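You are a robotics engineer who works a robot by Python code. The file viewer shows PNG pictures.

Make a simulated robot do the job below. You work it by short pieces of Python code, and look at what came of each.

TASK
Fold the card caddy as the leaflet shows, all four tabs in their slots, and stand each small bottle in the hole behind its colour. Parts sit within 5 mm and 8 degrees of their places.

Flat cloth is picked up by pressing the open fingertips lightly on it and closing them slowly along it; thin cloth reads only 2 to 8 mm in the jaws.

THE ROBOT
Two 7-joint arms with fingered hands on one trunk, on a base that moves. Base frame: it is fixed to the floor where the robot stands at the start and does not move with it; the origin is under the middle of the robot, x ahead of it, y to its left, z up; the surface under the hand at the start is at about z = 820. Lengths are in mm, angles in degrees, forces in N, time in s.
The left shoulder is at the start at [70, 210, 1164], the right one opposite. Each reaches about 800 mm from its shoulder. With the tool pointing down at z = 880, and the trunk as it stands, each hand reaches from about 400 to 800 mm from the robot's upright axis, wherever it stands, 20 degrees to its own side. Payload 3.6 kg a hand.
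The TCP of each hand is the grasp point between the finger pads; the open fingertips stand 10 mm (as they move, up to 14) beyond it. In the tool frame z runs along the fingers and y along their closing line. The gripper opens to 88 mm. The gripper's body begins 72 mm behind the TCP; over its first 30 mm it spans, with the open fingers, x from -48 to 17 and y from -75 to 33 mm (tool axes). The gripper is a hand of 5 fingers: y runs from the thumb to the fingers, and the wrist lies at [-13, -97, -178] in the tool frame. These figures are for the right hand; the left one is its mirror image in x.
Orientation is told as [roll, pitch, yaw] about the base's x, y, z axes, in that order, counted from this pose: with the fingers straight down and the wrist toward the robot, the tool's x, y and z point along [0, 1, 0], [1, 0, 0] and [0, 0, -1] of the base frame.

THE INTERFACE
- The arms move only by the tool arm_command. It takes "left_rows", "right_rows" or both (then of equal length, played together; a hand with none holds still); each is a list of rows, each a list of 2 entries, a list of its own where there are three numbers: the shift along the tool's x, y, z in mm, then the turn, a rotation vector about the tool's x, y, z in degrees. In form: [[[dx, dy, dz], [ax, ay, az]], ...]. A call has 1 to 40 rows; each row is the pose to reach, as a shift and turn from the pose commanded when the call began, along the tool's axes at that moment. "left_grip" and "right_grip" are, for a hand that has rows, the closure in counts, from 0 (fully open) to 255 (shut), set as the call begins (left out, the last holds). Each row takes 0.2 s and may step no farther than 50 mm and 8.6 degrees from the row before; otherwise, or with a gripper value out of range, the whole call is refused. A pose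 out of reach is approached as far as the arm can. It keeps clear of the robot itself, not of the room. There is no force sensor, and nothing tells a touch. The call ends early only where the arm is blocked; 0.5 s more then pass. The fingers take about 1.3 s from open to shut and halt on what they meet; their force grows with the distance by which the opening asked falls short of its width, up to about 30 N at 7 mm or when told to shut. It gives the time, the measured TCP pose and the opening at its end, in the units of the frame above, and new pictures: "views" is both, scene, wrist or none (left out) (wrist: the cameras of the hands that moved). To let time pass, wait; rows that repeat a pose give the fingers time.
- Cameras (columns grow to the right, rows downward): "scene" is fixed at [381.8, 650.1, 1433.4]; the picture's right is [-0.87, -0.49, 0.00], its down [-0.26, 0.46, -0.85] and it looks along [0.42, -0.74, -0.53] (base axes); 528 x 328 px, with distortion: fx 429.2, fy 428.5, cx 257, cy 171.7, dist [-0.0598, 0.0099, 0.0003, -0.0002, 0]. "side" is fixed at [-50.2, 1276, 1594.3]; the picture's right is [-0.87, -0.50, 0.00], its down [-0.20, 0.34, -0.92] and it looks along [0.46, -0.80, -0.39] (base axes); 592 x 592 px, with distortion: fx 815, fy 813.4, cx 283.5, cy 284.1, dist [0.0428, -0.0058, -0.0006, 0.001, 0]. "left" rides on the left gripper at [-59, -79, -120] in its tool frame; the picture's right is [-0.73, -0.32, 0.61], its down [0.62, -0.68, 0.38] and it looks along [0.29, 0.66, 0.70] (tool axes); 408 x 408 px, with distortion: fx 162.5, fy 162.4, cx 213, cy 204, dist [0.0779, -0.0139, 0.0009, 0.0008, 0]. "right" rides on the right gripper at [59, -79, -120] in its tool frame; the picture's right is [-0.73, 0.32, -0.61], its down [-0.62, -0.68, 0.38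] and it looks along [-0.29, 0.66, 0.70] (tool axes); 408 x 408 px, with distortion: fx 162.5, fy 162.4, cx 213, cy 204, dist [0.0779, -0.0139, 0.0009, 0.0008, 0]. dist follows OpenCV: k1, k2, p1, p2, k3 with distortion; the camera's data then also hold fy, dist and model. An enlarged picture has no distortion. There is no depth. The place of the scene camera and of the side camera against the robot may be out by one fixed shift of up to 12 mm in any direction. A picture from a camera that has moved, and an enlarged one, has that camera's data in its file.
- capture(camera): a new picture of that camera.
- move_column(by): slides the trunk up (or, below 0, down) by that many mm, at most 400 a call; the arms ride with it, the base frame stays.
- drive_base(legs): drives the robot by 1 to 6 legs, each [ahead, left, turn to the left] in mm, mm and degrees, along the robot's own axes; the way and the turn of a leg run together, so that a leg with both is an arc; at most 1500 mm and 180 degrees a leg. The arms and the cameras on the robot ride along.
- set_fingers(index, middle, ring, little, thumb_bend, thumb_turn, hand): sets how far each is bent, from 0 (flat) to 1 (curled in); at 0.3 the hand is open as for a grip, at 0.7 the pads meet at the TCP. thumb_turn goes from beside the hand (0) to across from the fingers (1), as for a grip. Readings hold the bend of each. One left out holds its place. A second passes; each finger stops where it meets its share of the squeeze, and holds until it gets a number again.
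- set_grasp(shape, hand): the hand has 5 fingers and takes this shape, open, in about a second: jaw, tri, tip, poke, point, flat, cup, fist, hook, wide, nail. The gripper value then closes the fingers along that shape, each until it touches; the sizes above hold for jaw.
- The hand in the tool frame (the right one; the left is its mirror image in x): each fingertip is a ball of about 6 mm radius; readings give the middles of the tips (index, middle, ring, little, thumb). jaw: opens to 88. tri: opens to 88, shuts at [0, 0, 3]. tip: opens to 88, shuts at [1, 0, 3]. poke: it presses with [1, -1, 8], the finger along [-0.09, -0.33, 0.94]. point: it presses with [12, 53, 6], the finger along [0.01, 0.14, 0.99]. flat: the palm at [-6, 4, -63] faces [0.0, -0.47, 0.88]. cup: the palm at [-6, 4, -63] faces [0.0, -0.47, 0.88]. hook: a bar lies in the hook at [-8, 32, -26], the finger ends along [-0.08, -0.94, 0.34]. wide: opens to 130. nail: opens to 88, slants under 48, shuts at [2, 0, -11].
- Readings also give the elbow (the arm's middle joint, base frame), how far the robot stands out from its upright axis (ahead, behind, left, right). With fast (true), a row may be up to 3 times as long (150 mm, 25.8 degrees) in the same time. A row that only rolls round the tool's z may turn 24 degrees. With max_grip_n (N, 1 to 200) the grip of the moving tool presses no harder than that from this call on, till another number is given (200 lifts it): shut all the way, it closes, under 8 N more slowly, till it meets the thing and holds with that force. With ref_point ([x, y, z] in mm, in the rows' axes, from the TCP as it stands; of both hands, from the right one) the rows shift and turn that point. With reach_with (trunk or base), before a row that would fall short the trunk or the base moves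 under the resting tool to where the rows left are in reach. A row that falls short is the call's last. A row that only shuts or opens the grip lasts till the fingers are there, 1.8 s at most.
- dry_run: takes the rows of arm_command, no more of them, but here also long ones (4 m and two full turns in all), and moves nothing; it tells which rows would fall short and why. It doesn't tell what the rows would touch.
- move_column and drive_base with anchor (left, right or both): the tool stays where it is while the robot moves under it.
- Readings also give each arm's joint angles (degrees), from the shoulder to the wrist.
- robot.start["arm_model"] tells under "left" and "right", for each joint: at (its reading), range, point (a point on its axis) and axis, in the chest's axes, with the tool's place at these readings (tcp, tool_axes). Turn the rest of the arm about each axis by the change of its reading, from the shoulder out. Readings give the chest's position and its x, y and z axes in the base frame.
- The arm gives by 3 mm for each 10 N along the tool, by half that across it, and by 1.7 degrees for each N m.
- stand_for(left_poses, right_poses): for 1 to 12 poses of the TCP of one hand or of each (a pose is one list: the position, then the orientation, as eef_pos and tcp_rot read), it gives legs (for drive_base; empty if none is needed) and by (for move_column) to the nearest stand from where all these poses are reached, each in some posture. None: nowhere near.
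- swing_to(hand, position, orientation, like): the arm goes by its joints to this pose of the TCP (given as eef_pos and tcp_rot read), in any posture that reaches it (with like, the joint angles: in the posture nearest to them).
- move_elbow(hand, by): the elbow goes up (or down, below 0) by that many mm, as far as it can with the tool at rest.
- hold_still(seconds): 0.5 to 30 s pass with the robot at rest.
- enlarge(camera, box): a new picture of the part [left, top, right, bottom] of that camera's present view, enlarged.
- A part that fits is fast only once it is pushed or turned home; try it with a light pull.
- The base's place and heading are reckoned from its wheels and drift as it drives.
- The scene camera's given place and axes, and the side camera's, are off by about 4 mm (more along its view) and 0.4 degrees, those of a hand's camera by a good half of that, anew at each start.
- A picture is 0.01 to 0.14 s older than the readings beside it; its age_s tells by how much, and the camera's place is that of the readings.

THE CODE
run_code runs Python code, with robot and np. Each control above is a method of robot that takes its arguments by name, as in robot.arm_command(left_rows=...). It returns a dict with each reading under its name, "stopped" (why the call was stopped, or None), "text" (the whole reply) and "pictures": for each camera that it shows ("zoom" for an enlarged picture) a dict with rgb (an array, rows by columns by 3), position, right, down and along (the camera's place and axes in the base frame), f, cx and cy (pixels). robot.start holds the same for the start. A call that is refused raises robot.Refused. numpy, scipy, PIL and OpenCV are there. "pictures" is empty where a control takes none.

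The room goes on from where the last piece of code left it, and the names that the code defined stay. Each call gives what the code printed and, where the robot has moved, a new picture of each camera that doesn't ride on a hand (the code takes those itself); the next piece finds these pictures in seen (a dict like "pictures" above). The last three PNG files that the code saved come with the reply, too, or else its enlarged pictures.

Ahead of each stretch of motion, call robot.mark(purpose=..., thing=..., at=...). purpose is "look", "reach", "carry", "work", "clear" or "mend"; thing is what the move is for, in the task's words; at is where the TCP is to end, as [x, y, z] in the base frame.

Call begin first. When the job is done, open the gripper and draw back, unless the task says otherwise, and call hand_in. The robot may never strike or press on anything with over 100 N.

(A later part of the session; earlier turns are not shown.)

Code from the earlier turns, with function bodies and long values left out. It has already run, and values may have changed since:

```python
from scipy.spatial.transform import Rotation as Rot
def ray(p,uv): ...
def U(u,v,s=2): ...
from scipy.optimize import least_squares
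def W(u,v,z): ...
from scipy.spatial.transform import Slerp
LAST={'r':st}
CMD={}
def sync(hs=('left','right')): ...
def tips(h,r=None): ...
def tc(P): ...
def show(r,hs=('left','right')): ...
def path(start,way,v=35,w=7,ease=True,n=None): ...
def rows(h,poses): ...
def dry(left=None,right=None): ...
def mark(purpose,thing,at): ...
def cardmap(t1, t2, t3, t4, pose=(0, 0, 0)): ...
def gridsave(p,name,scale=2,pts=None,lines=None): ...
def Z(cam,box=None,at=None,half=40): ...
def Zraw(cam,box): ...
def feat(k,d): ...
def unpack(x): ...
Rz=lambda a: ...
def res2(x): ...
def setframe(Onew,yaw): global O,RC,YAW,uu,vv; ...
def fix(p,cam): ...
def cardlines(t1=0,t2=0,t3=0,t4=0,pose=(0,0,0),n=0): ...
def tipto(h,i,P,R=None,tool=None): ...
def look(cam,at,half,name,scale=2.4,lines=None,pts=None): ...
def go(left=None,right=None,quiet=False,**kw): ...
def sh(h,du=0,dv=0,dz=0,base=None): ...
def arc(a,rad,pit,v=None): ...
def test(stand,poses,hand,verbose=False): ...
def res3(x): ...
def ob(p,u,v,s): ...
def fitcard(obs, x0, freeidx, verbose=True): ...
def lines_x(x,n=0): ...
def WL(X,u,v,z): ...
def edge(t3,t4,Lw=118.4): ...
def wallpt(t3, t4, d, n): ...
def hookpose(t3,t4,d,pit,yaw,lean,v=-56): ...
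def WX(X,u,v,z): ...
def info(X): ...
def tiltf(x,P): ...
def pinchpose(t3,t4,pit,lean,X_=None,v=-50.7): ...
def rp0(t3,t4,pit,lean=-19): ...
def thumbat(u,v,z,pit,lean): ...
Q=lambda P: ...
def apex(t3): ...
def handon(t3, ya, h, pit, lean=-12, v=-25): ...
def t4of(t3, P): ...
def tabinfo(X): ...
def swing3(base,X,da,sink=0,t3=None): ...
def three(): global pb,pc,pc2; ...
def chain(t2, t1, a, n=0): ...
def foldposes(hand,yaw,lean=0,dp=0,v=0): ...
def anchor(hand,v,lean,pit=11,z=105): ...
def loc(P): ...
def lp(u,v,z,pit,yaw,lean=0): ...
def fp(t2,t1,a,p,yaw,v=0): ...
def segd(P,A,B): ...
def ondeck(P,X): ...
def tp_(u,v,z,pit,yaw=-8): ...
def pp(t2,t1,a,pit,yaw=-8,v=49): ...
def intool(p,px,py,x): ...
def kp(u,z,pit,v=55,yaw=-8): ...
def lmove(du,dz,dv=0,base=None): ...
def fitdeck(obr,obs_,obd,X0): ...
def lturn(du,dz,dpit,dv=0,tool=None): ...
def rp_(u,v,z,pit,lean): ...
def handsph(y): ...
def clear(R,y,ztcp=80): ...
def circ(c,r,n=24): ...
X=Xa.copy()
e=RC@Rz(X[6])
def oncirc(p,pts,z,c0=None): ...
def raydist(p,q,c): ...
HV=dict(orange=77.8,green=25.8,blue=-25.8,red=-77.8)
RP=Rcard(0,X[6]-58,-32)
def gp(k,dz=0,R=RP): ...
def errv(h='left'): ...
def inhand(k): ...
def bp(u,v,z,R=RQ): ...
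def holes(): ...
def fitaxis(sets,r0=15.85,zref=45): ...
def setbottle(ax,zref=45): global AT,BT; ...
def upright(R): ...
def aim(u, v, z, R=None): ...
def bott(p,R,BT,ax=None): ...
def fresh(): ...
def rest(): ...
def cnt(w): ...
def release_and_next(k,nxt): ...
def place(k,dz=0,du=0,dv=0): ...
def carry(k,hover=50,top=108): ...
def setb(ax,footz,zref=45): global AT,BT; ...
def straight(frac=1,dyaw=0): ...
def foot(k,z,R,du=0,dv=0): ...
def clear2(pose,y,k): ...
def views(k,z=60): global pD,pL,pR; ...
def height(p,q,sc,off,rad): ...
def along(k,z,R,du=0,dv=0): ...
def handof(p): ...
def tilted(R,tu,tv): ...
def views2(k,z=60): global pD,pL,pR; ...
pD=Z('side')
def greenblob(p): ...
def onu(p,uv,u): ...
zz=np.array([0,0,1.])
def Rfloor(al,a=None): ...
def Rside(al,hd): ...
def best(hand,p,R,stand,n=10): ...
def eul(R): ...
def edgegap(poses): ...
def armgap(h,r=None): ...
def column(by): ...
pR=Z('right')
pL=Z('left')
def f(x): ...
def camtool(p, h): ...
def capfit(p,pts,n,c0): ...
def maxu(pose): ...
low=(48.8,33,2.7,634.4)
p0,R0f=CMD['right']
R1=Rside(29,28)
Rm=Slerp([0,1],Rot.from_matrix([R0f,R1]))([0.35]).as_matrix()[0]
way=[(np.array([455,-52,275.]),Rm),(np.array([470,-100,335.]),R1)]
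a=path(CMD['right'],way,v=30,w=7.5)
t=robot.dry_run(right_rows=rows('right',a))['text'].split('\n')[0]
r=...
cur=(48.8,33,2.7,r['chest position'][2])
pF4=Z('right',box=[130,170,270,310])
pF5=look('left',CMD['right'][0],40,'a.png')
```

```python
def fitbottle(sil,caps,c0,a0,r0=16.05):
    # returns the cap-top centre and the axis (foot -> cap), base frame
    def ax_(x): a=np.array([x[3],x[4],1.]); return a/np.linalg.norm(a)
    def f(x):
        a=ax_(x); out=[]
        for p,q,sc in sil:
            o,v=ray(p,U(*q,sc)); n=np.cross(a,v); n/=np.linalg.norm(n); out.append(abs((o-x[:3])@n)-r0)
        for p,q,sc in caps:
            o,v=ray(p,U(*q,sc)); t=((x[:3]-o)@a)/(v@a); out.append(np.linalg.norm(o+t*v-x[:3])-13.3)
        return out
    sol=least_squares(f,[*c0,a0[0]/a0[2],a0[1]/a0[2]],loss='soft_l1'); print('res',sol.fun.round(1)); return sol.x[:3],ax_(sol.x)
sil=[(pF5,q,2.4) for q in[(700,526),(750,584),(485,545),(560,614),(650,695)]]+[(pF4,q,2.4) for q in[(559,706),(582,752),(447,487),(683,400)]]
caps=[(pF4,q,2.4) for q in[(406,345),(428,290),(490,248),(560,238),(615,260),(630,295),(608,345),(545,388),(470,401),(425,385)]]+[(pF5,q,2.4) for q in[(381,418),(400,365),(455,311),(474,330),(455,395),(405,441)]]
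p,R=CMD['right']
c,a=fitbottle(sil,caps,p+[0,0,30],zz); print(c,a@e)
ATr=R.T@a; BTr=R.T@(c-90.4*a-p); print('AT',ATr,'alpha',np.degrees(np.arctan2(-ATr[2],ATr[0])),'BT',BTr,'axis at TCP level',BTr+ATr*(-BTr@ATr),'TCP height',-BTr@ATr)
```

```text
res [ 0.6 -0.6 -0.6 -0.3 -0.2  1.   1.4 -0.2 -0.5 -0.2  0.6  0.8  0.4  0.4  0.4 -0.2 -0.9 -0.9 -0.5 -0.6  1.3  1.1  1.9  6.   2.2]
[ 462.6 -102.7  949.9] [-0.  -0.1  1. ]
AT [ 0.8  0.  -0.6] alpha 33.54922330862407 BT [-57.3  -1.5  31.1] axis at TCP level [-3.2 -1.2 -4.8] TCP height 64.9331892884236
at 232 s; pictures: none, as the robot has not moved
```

```python
def Rbot(hd,tilt,AT_=None):
    # right-hand orientation with approach heading hd and the bottle's top tipped toward the hand by tilt
    AT_=ATr if AT_ is None else AT_
    R=Rside(np.degrees(np.arctan2(-AT_[2],AT_[0])),hd); a=R@AT_; R=Rot.from_rotvec(np.cross(a,zz)).as_matrix()@R
    d=-np.array([np.cos(np.radians(hd)),np.sin(np.radians(hd)),0])
    return Rot.from_rotvec(np.cross(zz,d)*np.radians(tilt)).as_matrix()@R,d
def fr(z,tilt,s_=0,hd=4,k='green'):
    R,d=Rbot(hd,tilt); return (WX(X,-30.3,HV[k],z)-d*s_-R@BTr,R)
p,R=CMD['right']
Rm=Slerp([0,1],Rot.from_matrix([R,fr(0,8)[1]]))([0.4]).as_matrix()[0]
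wr=[(np.array([515,-108,950.]),Rm),fr(62,8,-22),fr(52,8,2.5)]
Lobs=(W(-28,245,170),RP)
wl=[Lobs]
n=max(len(path(CMD['left'],wl,v=32)),len(path(CMD['right'],wr,v=24))); print(n)
al_=path(CMD['left'],wl,n=n); ar_=path(CMD['right'],wr,n=n,v=24)
print([loc(q[0]+q[1]@BTr)[0].round(0).tolist() for q in ar_])
ext=[fr(45.5,8,2.5),fr(45.5,8,-2),fr(30,6,1),fr(15,3,1),fr(0,0,0)]
print(test(cur,ar_+ext,'right'),test(cur,al_,'left'))
print(robot.dry_run(right_rows=rows('right',ar_+ext),left_rows=rows('left',al_+[al_[-1]]*5))['text'].split('\n')[0])
```

```text
11
[[-158.0, -30.0, 44.0], [-148.0, -25.0, 52.0], [-136.0, -20.0, 59.0], [-122.0, -14.0, 62.0], [-106.0, -9.0, 62.0], [-89.0, -4.0, 62.0], [-72.0, 1.0, 62.0], [-57.0, 8.0, 62.0], [-45.0, 15.0, 62.0], [-35.0, 21.0, 57.0], [-28.0, 27.0, 52.0]]
[10. 10. 12. 14. 17. 17. 15. 14. 13. 13. 14. 14. 14. 14. 13. 13.] [28. 28. 28. 29. 29. 30. 31. 32. 33. 33. 34.]
every row is in reach
at 232 s; pictures: scene, side
```

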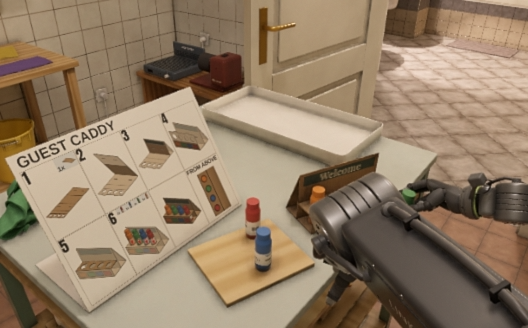

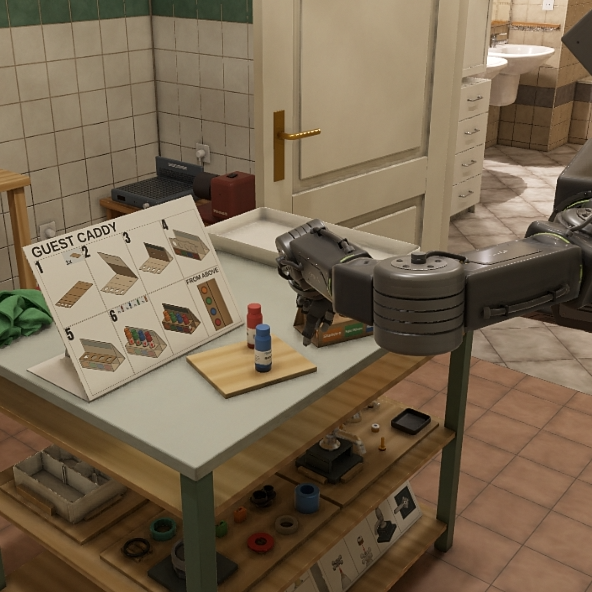

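```python
wr=[(np.array([515,-108,952.]),Rm),fr(64,8,-22),fr(53,8,2.5)]
ar_=path(CMD['right'],wr,n=n,v=24)
mark('carry','green bottle',fr(0,0)[0])
r=go(left=al_,right=ar_)
def poly(k,z=45,r_=17.7): return [WX(X,-30.3+r_*np.cos(t),HV[k]+r_*np.sin(t),z) for t in np.radians(np.arange(0,361,30))]
def views3(k,z=62,ov=True,halves=(26,50,24)):
    global pL,pR,pD
    L=[poly(j) for j in HV] if ov else None
    pL=look('left',WX(X,-30.3,HV[k],z),halves[0],'a.png',lines=L)
    pR=look('right',WX(X,-30.3,HV[k],z),halves[1],'b.png',lines=L)
    pD=look('side',WX(X,-30.3,HV[k],z),halves[2],'c.png',lines=L)
views3('green',70,halves=(34,60,34))
```

```text
t 235.7 stopped None
left tcp(card) [-27.7 244.4 170.9] open 42.2 q [  91.   28. -105.   84.   96.  -28.  -51.] err [ 0.3 -0.6  0.9] [-0.2  0.1  0.1]
   tips tool [[-8.1, 27.6, 2.5], [6.3, 27.2, 2.6], [20.7, -5.7, -46.9], [31.2, -6.7, -51.8], [-0.3, -28.6, 2.9]] bend [0.51, 0.51, 0.95, 0.96, 0.51, 1.0]
right tcp(card) [-38.9  45.1 115.4] open 24.1 q [  6.   0. -22. 107. -58. -73. 132.] err [-1.5  0.1 -2.7] [-0.  0.  0.]
   tips tool [[7.0, 15.8, 2.9], [-5.4, 17.8, 2.4], [-22.1, -2.8, -55.1], [-30.2, -3.8, -59.9], [-0.4, -18.0, 2.5]] bend [0.61, 0.59, 1.0, 1.0, 0.58, 1.0]
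at 236 s; pictures: scene, side, a.png, b.png, c.png
```

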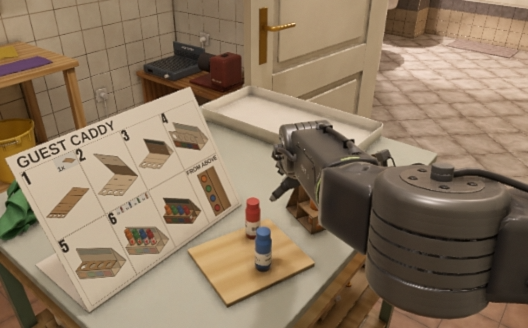

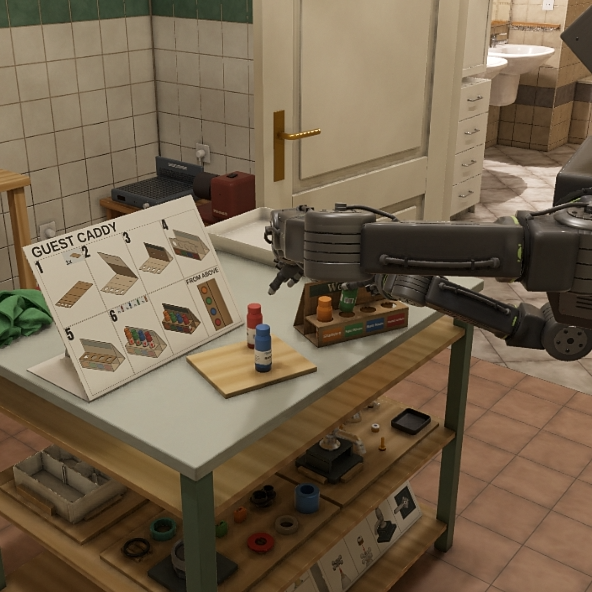

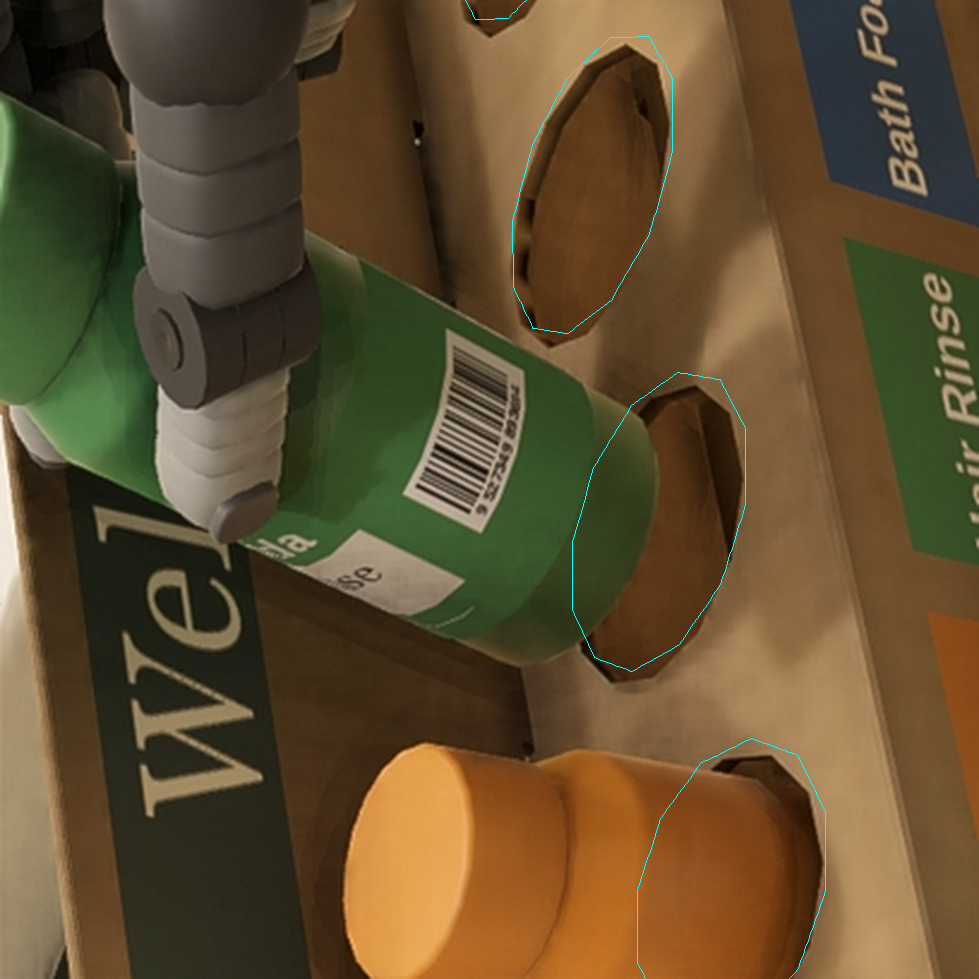

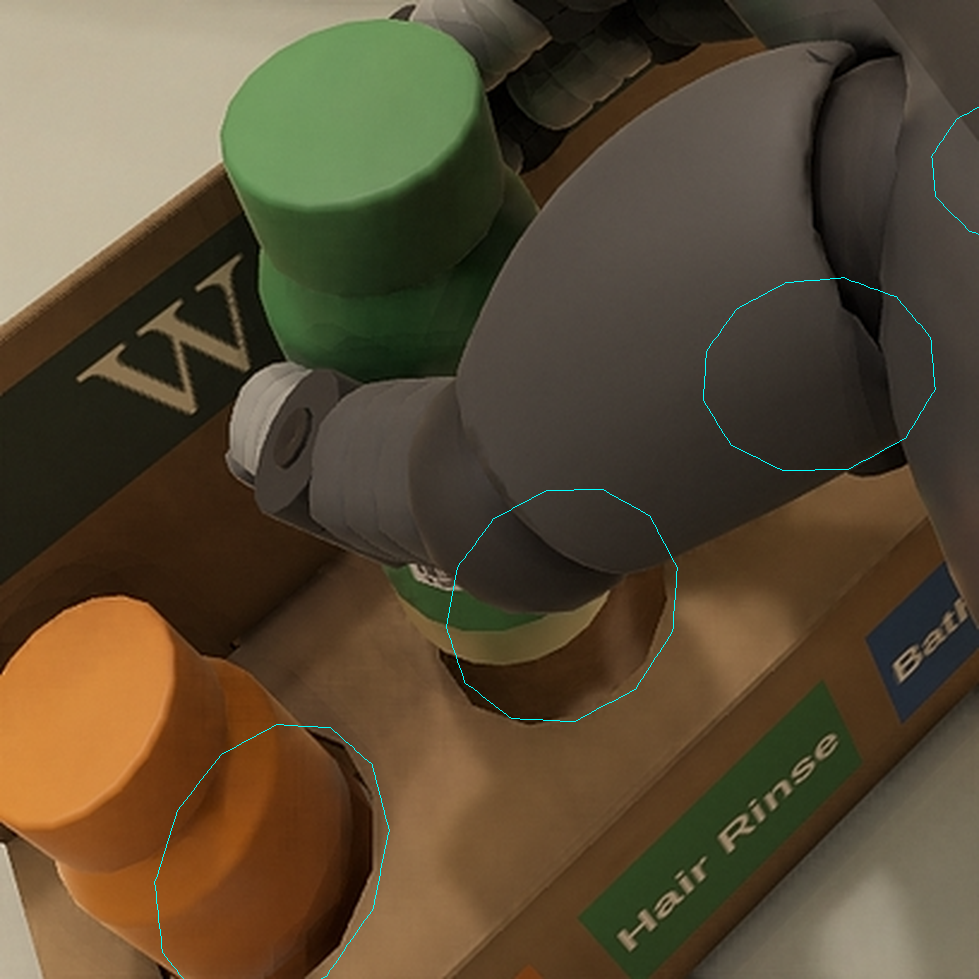

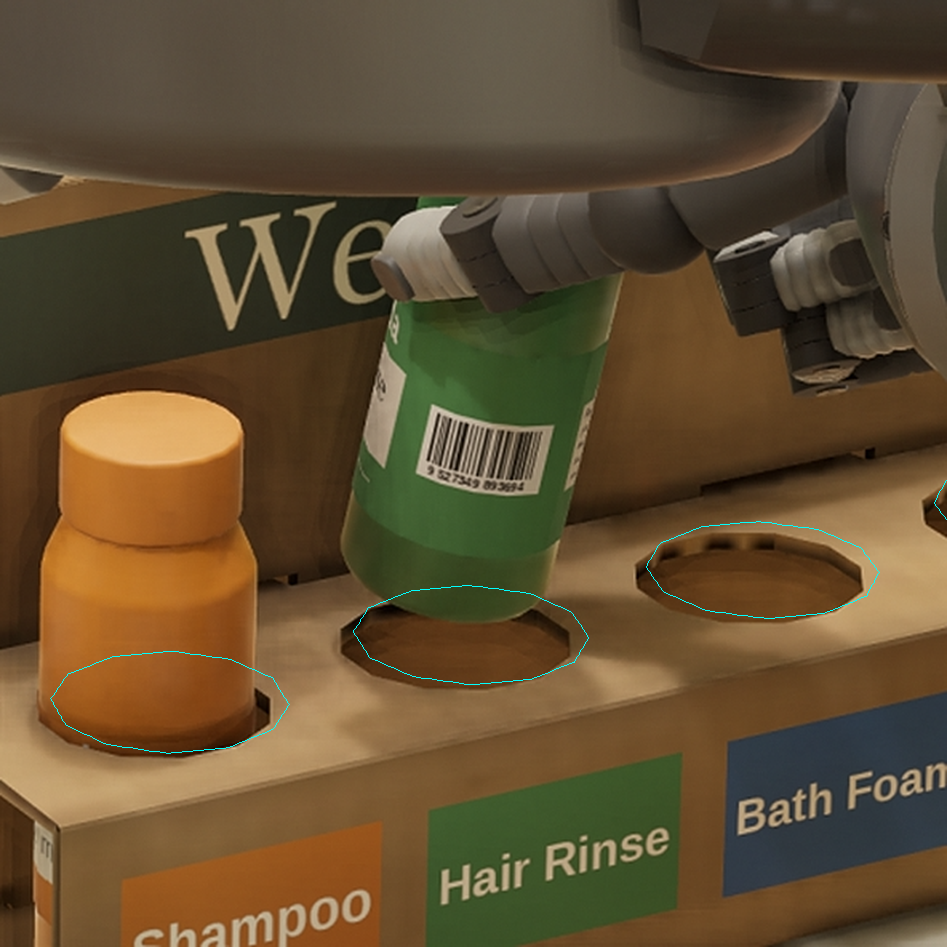

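```python
def poly(k,z=45,r_=17.7): return [WX(X,-30.3+r_*np.cos(t),HV[k]+r_*np.sin(t),z) for t in np.radians(np.arange(15,376,30))]
def fitfoot(sets,k,r0=16.05,rf=14.6):
    S=[];F=[]
    for p,sil,arc,sc,off in sets:
        for L_,pts in((S,sil),(F,arc)):
            for q in pts:
                o,v=ray(p,U(q[0]+off[0],q[1]+off[1],sc)); L_.append((loc(o)[0],v@e))
    def rs(x):
        a=np.array([x[3],x[4],1]); a/=np.linalg.norm(a); out=[]
        for o,v in S:
            n=np.cross(a,v); n/=np.linalg.norm(n); out.append(abs((o-x[:3])@n)-r0)
        for o,v in F:
            # outline of a rounded foot edge: the outermost of two circles
            d=[]
            for h,rr in((0,rf),(1.5,r0-0.1)):
                c=x[:3]+a*h; t=((c-o)@a)/(v@a); d.append((np.linalg.norm(o+t*v-c)-rr)*abs(v@a))
            out.append(min(d))
        return out
    f=least_squares(rs,[-30.3,HV[k],50,0,0],loss='soft_l1'); print('foot off centre',(f.x[:2]-[-30.3,HV[k]]).round(1),'z',f.x[2].round(1),'tilt',np.degrees(np.arctan(f.x[3:])).round(1),'rms',np.sqrt((f.fun**2).mean()).round(2)); return f.x
SL=(pL,[(360,260),(470,319),(590,387),(635,413),(70,462),(250,548),(350,595),(470,646)],[(657,480),(645,550),(610,615),(560,652)],2.4,(-1,-12))
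SR=(pR,[(387,572),(410,615),(260,285)],[(440,650),(490,665),(545,655),(590,622)],2.4,(9,-2))
SD=(pD,[(385,330),(366,420),(352,490),(343,535),(618,290),(605,360),(582,460),(558,555)],[(360,585),(410,612),(470,623),(520,613)],1.6,(15,-6))
fx=fitfoot([SL,SR,SD],'green'); fitfoot([SL,SD],'green'); fitfoot([SL,SR],'green'); fitfoot([SR,SD],'green')
print(Rbot(4,8)[1]@e)
```

```text
foot off centre [3.  1.2] z 55.1 tilt [-6.9 -7.6] rms 0.28
foot off centre [ 4.8 -0.4] z 54.3 tilt [-8.7 -5.8] rms 0.21
foot off centre [2.9 1.5] z 55.6 tilt [-6.9 -7.8] rms 0.19
foot off centre [2.9 1.2] z 55.0 tilt [-7.3 -7.5] rms 0.27
[-0.8 -0.6  0. ]
at 236 s; pictures: none, as the robot has not moved
```

```python
FB={}
def setfoot(h,fx):
    p,R=CMD[h]; a=e@np.array([fx[3],fx[4],1.]); a/=np.linalg.norm(a)
    FB[h]=(R.T@(WX(X,*fx[:3])-p),R.T@a)
def fp(h,k,z,s_=0,tilt=None,lat=0):
    # pose with the foot at height z, s_ mm toward the high side of the hole's centre; tilt: new lean, same direction
    p,R=CMD[h]; B,A=FB[h]; a=R@A; d=np.array([a[0],a[1],0]); t0=np.degrees(np.arcsin(np.linalg.norm(d))); d/=np.linalg.norm(d)
    if tilt is not None: R=Rot.from_rotvec(np.cross(zz,d)*np.radians(tilt-t0)).as_matrix()@R
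    return (WX(X,-30.3,HV[k],z)-d*s_+np.cross(zz,d)*lat-R@B,R)
setfoot('right',fx)
r=go(right=[fp('right','green',z,2.5) for z in(51,47.5,46)])
views3('green',55,halves=(28,50,28))
```

```text
t 236.7 stopped None
right tcp(card) [-37.9  46.1 105.6] open 24.1 q [  5.   0. -22. 105. -58. -72. 134.] err [ 0.3  0.  -3.4] [-0.  0.  0.]
   tips tool [[7.0, 15.8, 2.9], [-5.4, 17.8, 2.4], [-22.1, -2.8, -55.1], [-30.2, -3.8, -59.9], [-0.4, -18.0, 2.5]] bend [0.61, 0.59, 1.0, 1.0, 0.58, 1.0]
at 237 s; pictures: scene, side, a.png, b.png, c.png
```

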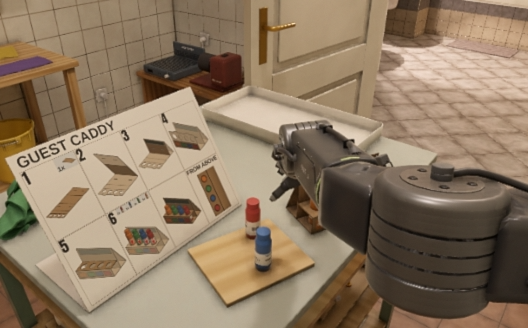

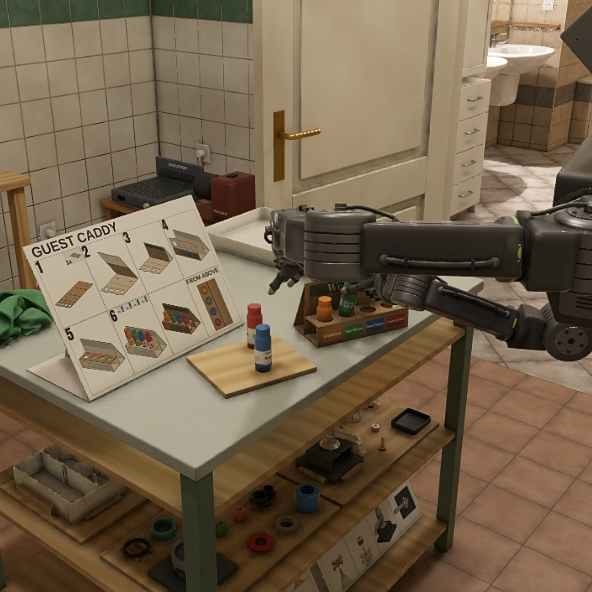

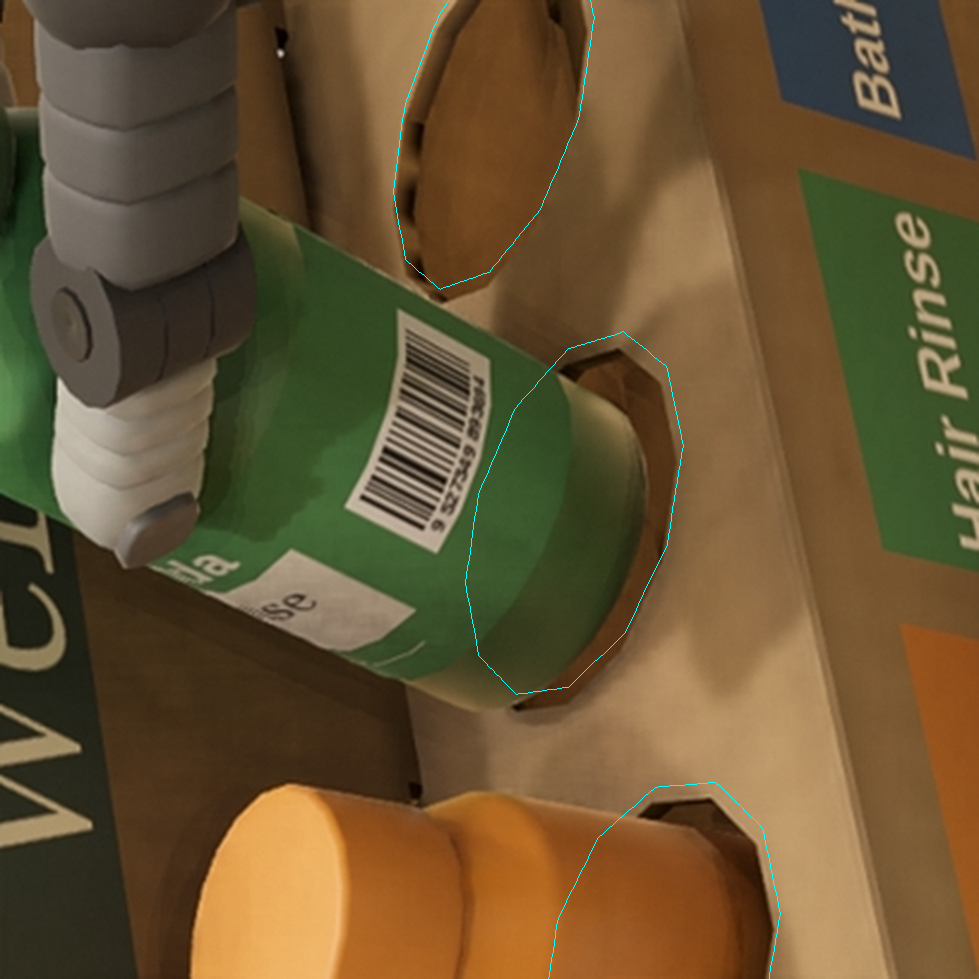

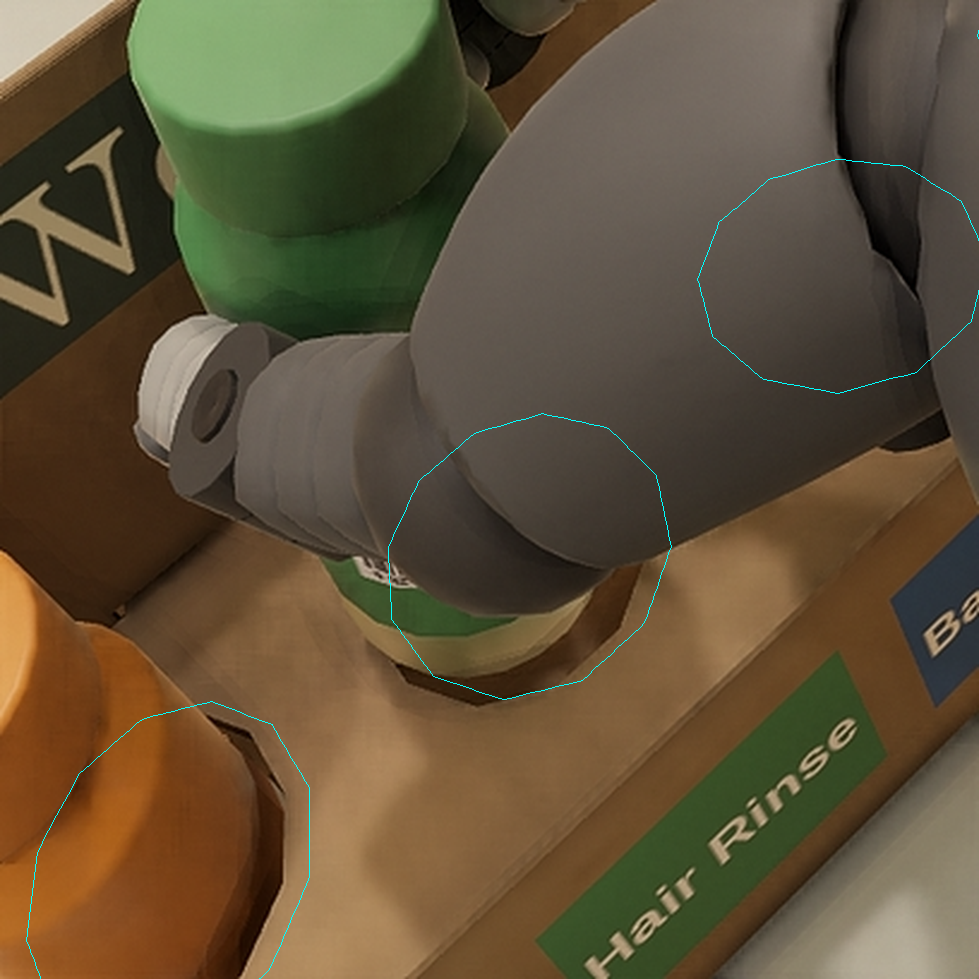

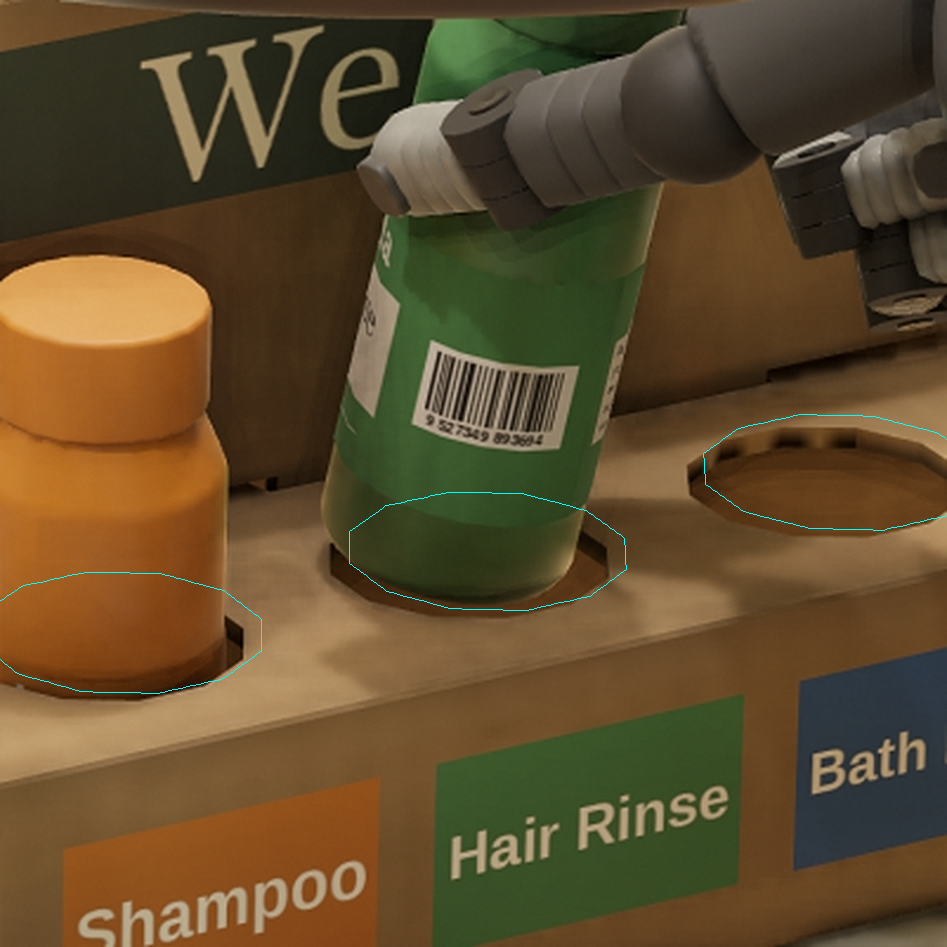

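```python
SL=(pL,[(300,226),(430,298),(560,372),(610,401),(20,503),(190,584),(310,641),(430,692)],[(646,480),(634,560),(590,645),(530,698)],2.4,(5,-17))
SR=(pR,[(325,560),(350,612),(176,225)],[(400,663),(460,679),(520,664),(570,628)],2.4,(24,-7))
SD=(pD,[(378,250),(355,340),(334,440),(322,505),(660,200),(642,290),(612,410),(578,540)],[(345,553),(400,584),(470,599),(535,592)],1.6,(18,-7))
fx=fitfoot([SL,SR,SD],'green'); fitfoot([SL,SD],'green'); fitfoot([SL,SR],'green'); fitfoot([SR,SD],'green')
```

```text
foot off centre [2.2 2.2] z 46.6 tilt [-7.4 -7.5] rms 0.19
foot off centre [1.4 2.9] z 46.9 tilt [-6.7 -8.2] rms 0.17
foot off centre [2.4 2.1] z 46.3 tilt [-7.5 -7.4] rms 0.14
foot off centre [2.3 2.2] z 46.7 tilt [-7.4 -7.5] rms 0.18
at 237 s; pictures: none, as the robot has not moved
```

```python
setfoot('right',fx)
sa=lambda z,t,s0=-0.6: s0+np.tan(np.radians(t))*(43.7-z)
r=go(right=[fp('right','green',45.6,0.3),fp('right','green',45,-0.9)]+[fp('right','green',z,sa(z,10.5)) for z in(42.5,39)])
views3('green',55,halves=(28,50,28))
```

```text
t 238.0 stopped None
right tcp(card) [-41.7  45.1  98.1] open 22.0 q [  4.   0. -22. 104. -59. -71. 135.] err [-0.8  0.2 -3.4] [-0.  0.  0.]
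   tips tool [[6.8, 14.6, 3.0], [-5.4, 17.8, 2.4], [-22.1, -2.8, -55.1], [-30.2, -3.8, -59.9], [-0.4, -18.0, 2.5]] bend [0.62, 0.6, 1.0, 1.0, 0.59, 1.0]
at 238 s; pictures: scene, side, a.png, b.png, c.png
```

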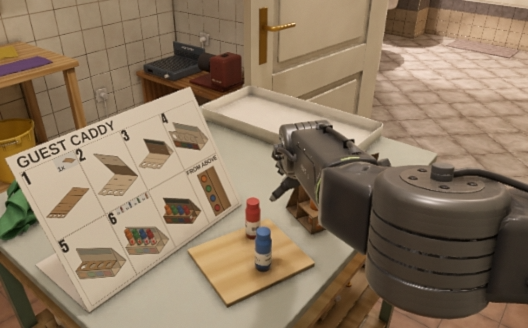

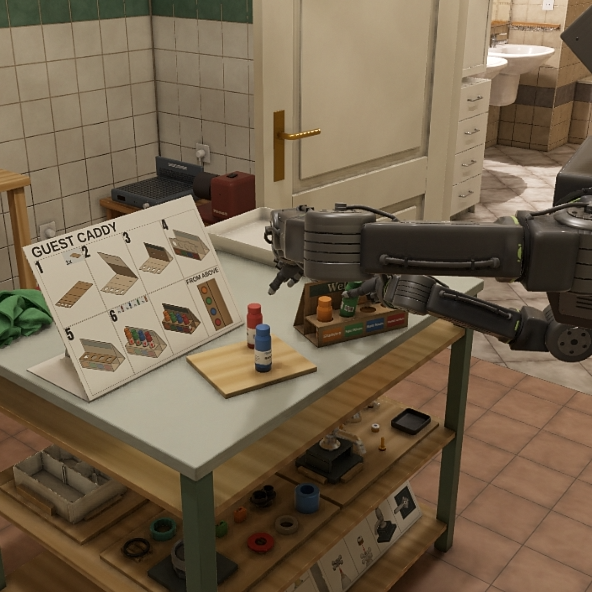

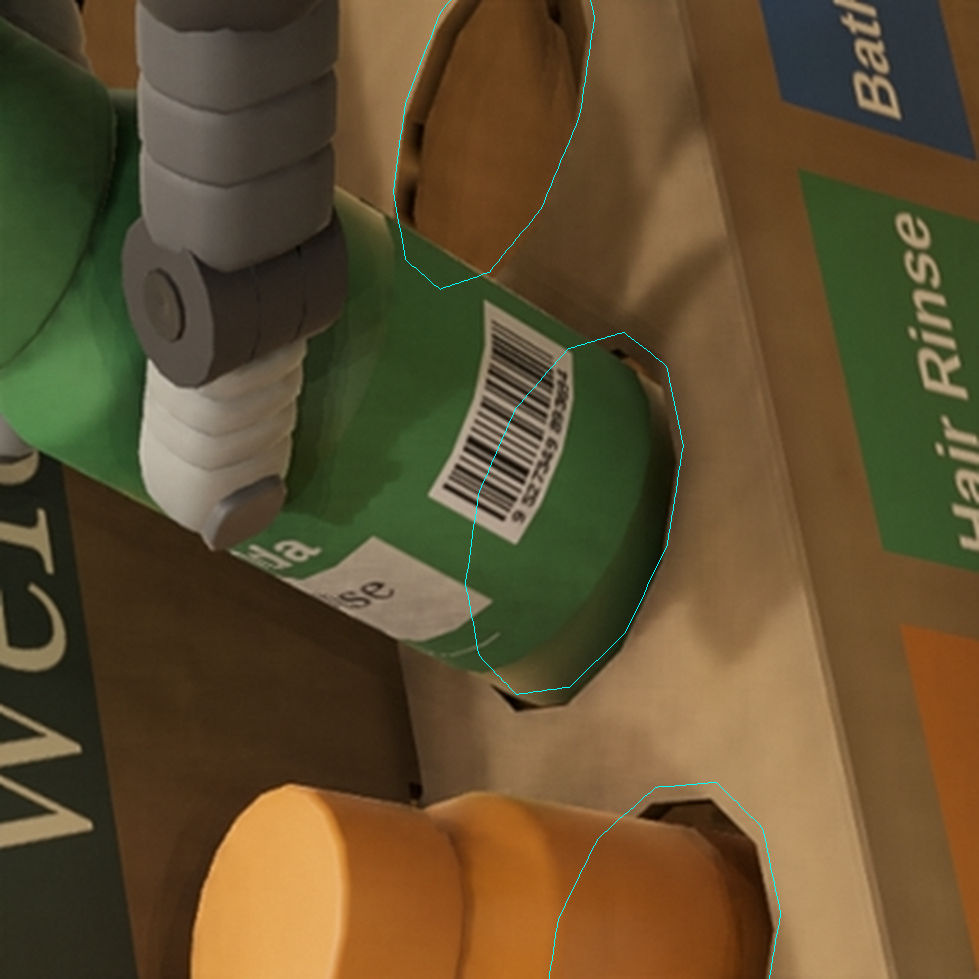

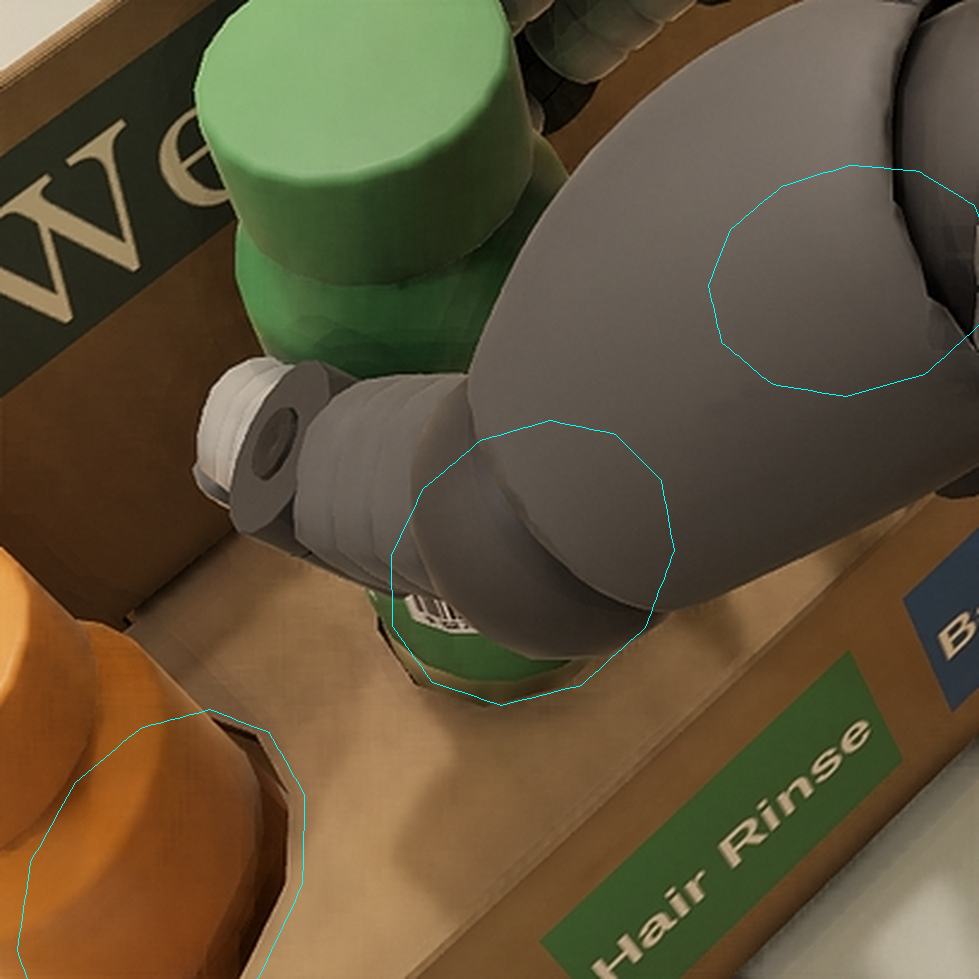

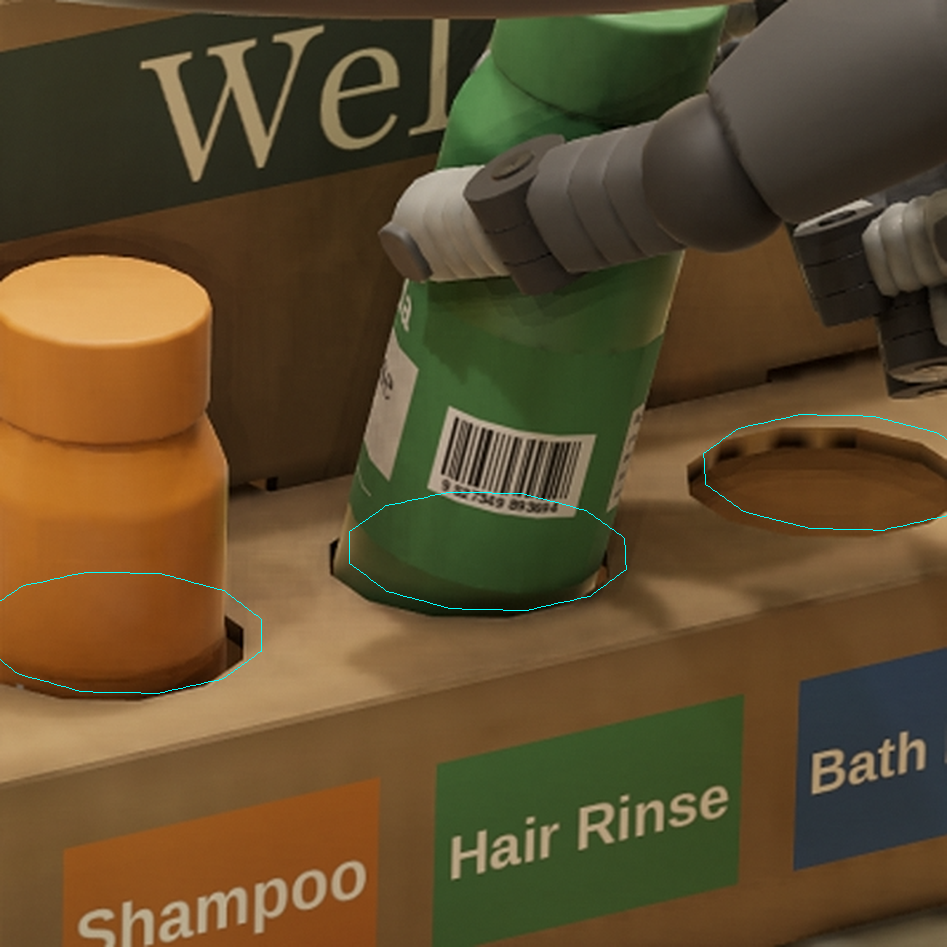

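```python
zs=[35,29,22,15,9,4,1,-0.2]; ts=[9.3,7.6,5.6,3.8,2.4,1.5,1.1,1.0]
a=[fp('right','green',z,sa(z,t,-0.3),tilt=t) for z,t in zip(zs,ts)]
p,R=a[-1]; tp=loc(p+np.array(LAST['r']['right_fingertips'])@R.T); print(tp.round(1))
Cs,rad=handsph(17.5); P=loc(p+(Cs*[-1,1,1])@R.T)
deck=np.hypot(np.maximum(-59.5-P[:,0],0),np.maximum(P[:,2]-45,0))-rad; print('deck',deck.round(0)); print('wall',(-1.6-P[:,0]-rad).min())
t=robot.dry_run(right_rows=rows('right',a))['text'].split('\n')[0]; print(t)
```

```text
[[-12.3  22.8  66.4]
 [-16.2  15.6  56.8]
 [-74.1  -2.   75.5]
 [-81.4  -6.5  71.6]
 [-35.6  45.9  59.9]]
deck [ 14.   2.   8.  20.  31.  40.  49.   8.  19.  29.  38.  16.  31.  56.   9.  11.   3.  11.  17.  43.  50. 124. 133.]
wall 3.8093836007685917
every row is in reach
at 238 s; pictures: scene, side
```

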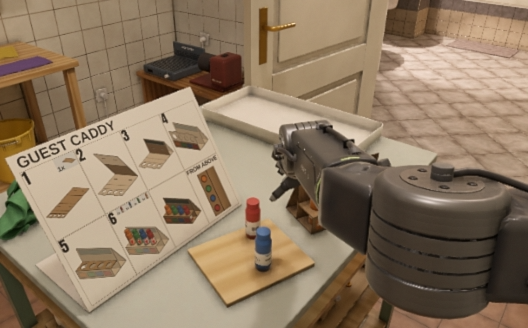

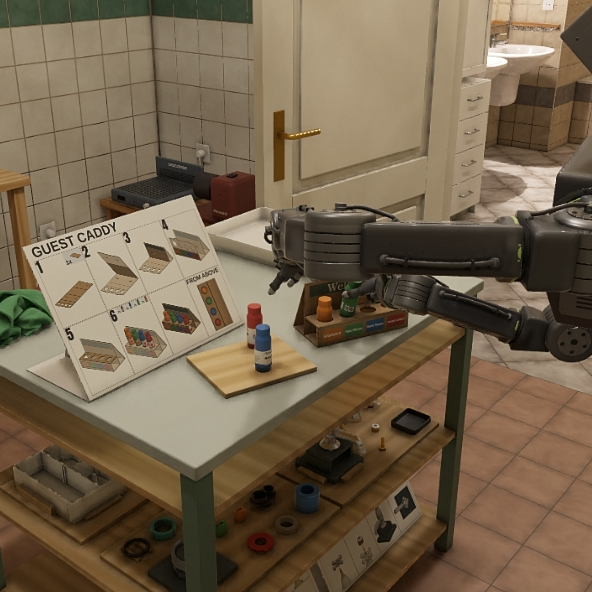

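```python
zs=[35,29,22,15,9,4.5,1.8,1.0]
a=[fp('right','green',z,sa(z,t,-0.3),tilt=t) for z,t in zip(zs,ts)]
r=go(right=a)
views3('green',62,halves=(40,60,36))
```

```text
t 239.9 stopped None
right tcp(card) [-32.2  48.7  62.1] open 21.9 q [  8.  -1. -21.  98. -55. -74. 130.] err [-1.  -0.3 -1.3] [ 0.1 -0.  -0. ]
   tips tool [[6.8, 14.6, 3.0], [-5.4, 17.8, 2.4], [-22.1, -2.8, -55.1], [-30.2, -3.8, -59.9], [1.2, -17.4, 2.0]] bend [0.62, 0.6, 1.0, 1.0, 0.59, 1.0]
at 240 s; pictures: scene, side, a.png, b.png, c.png
```

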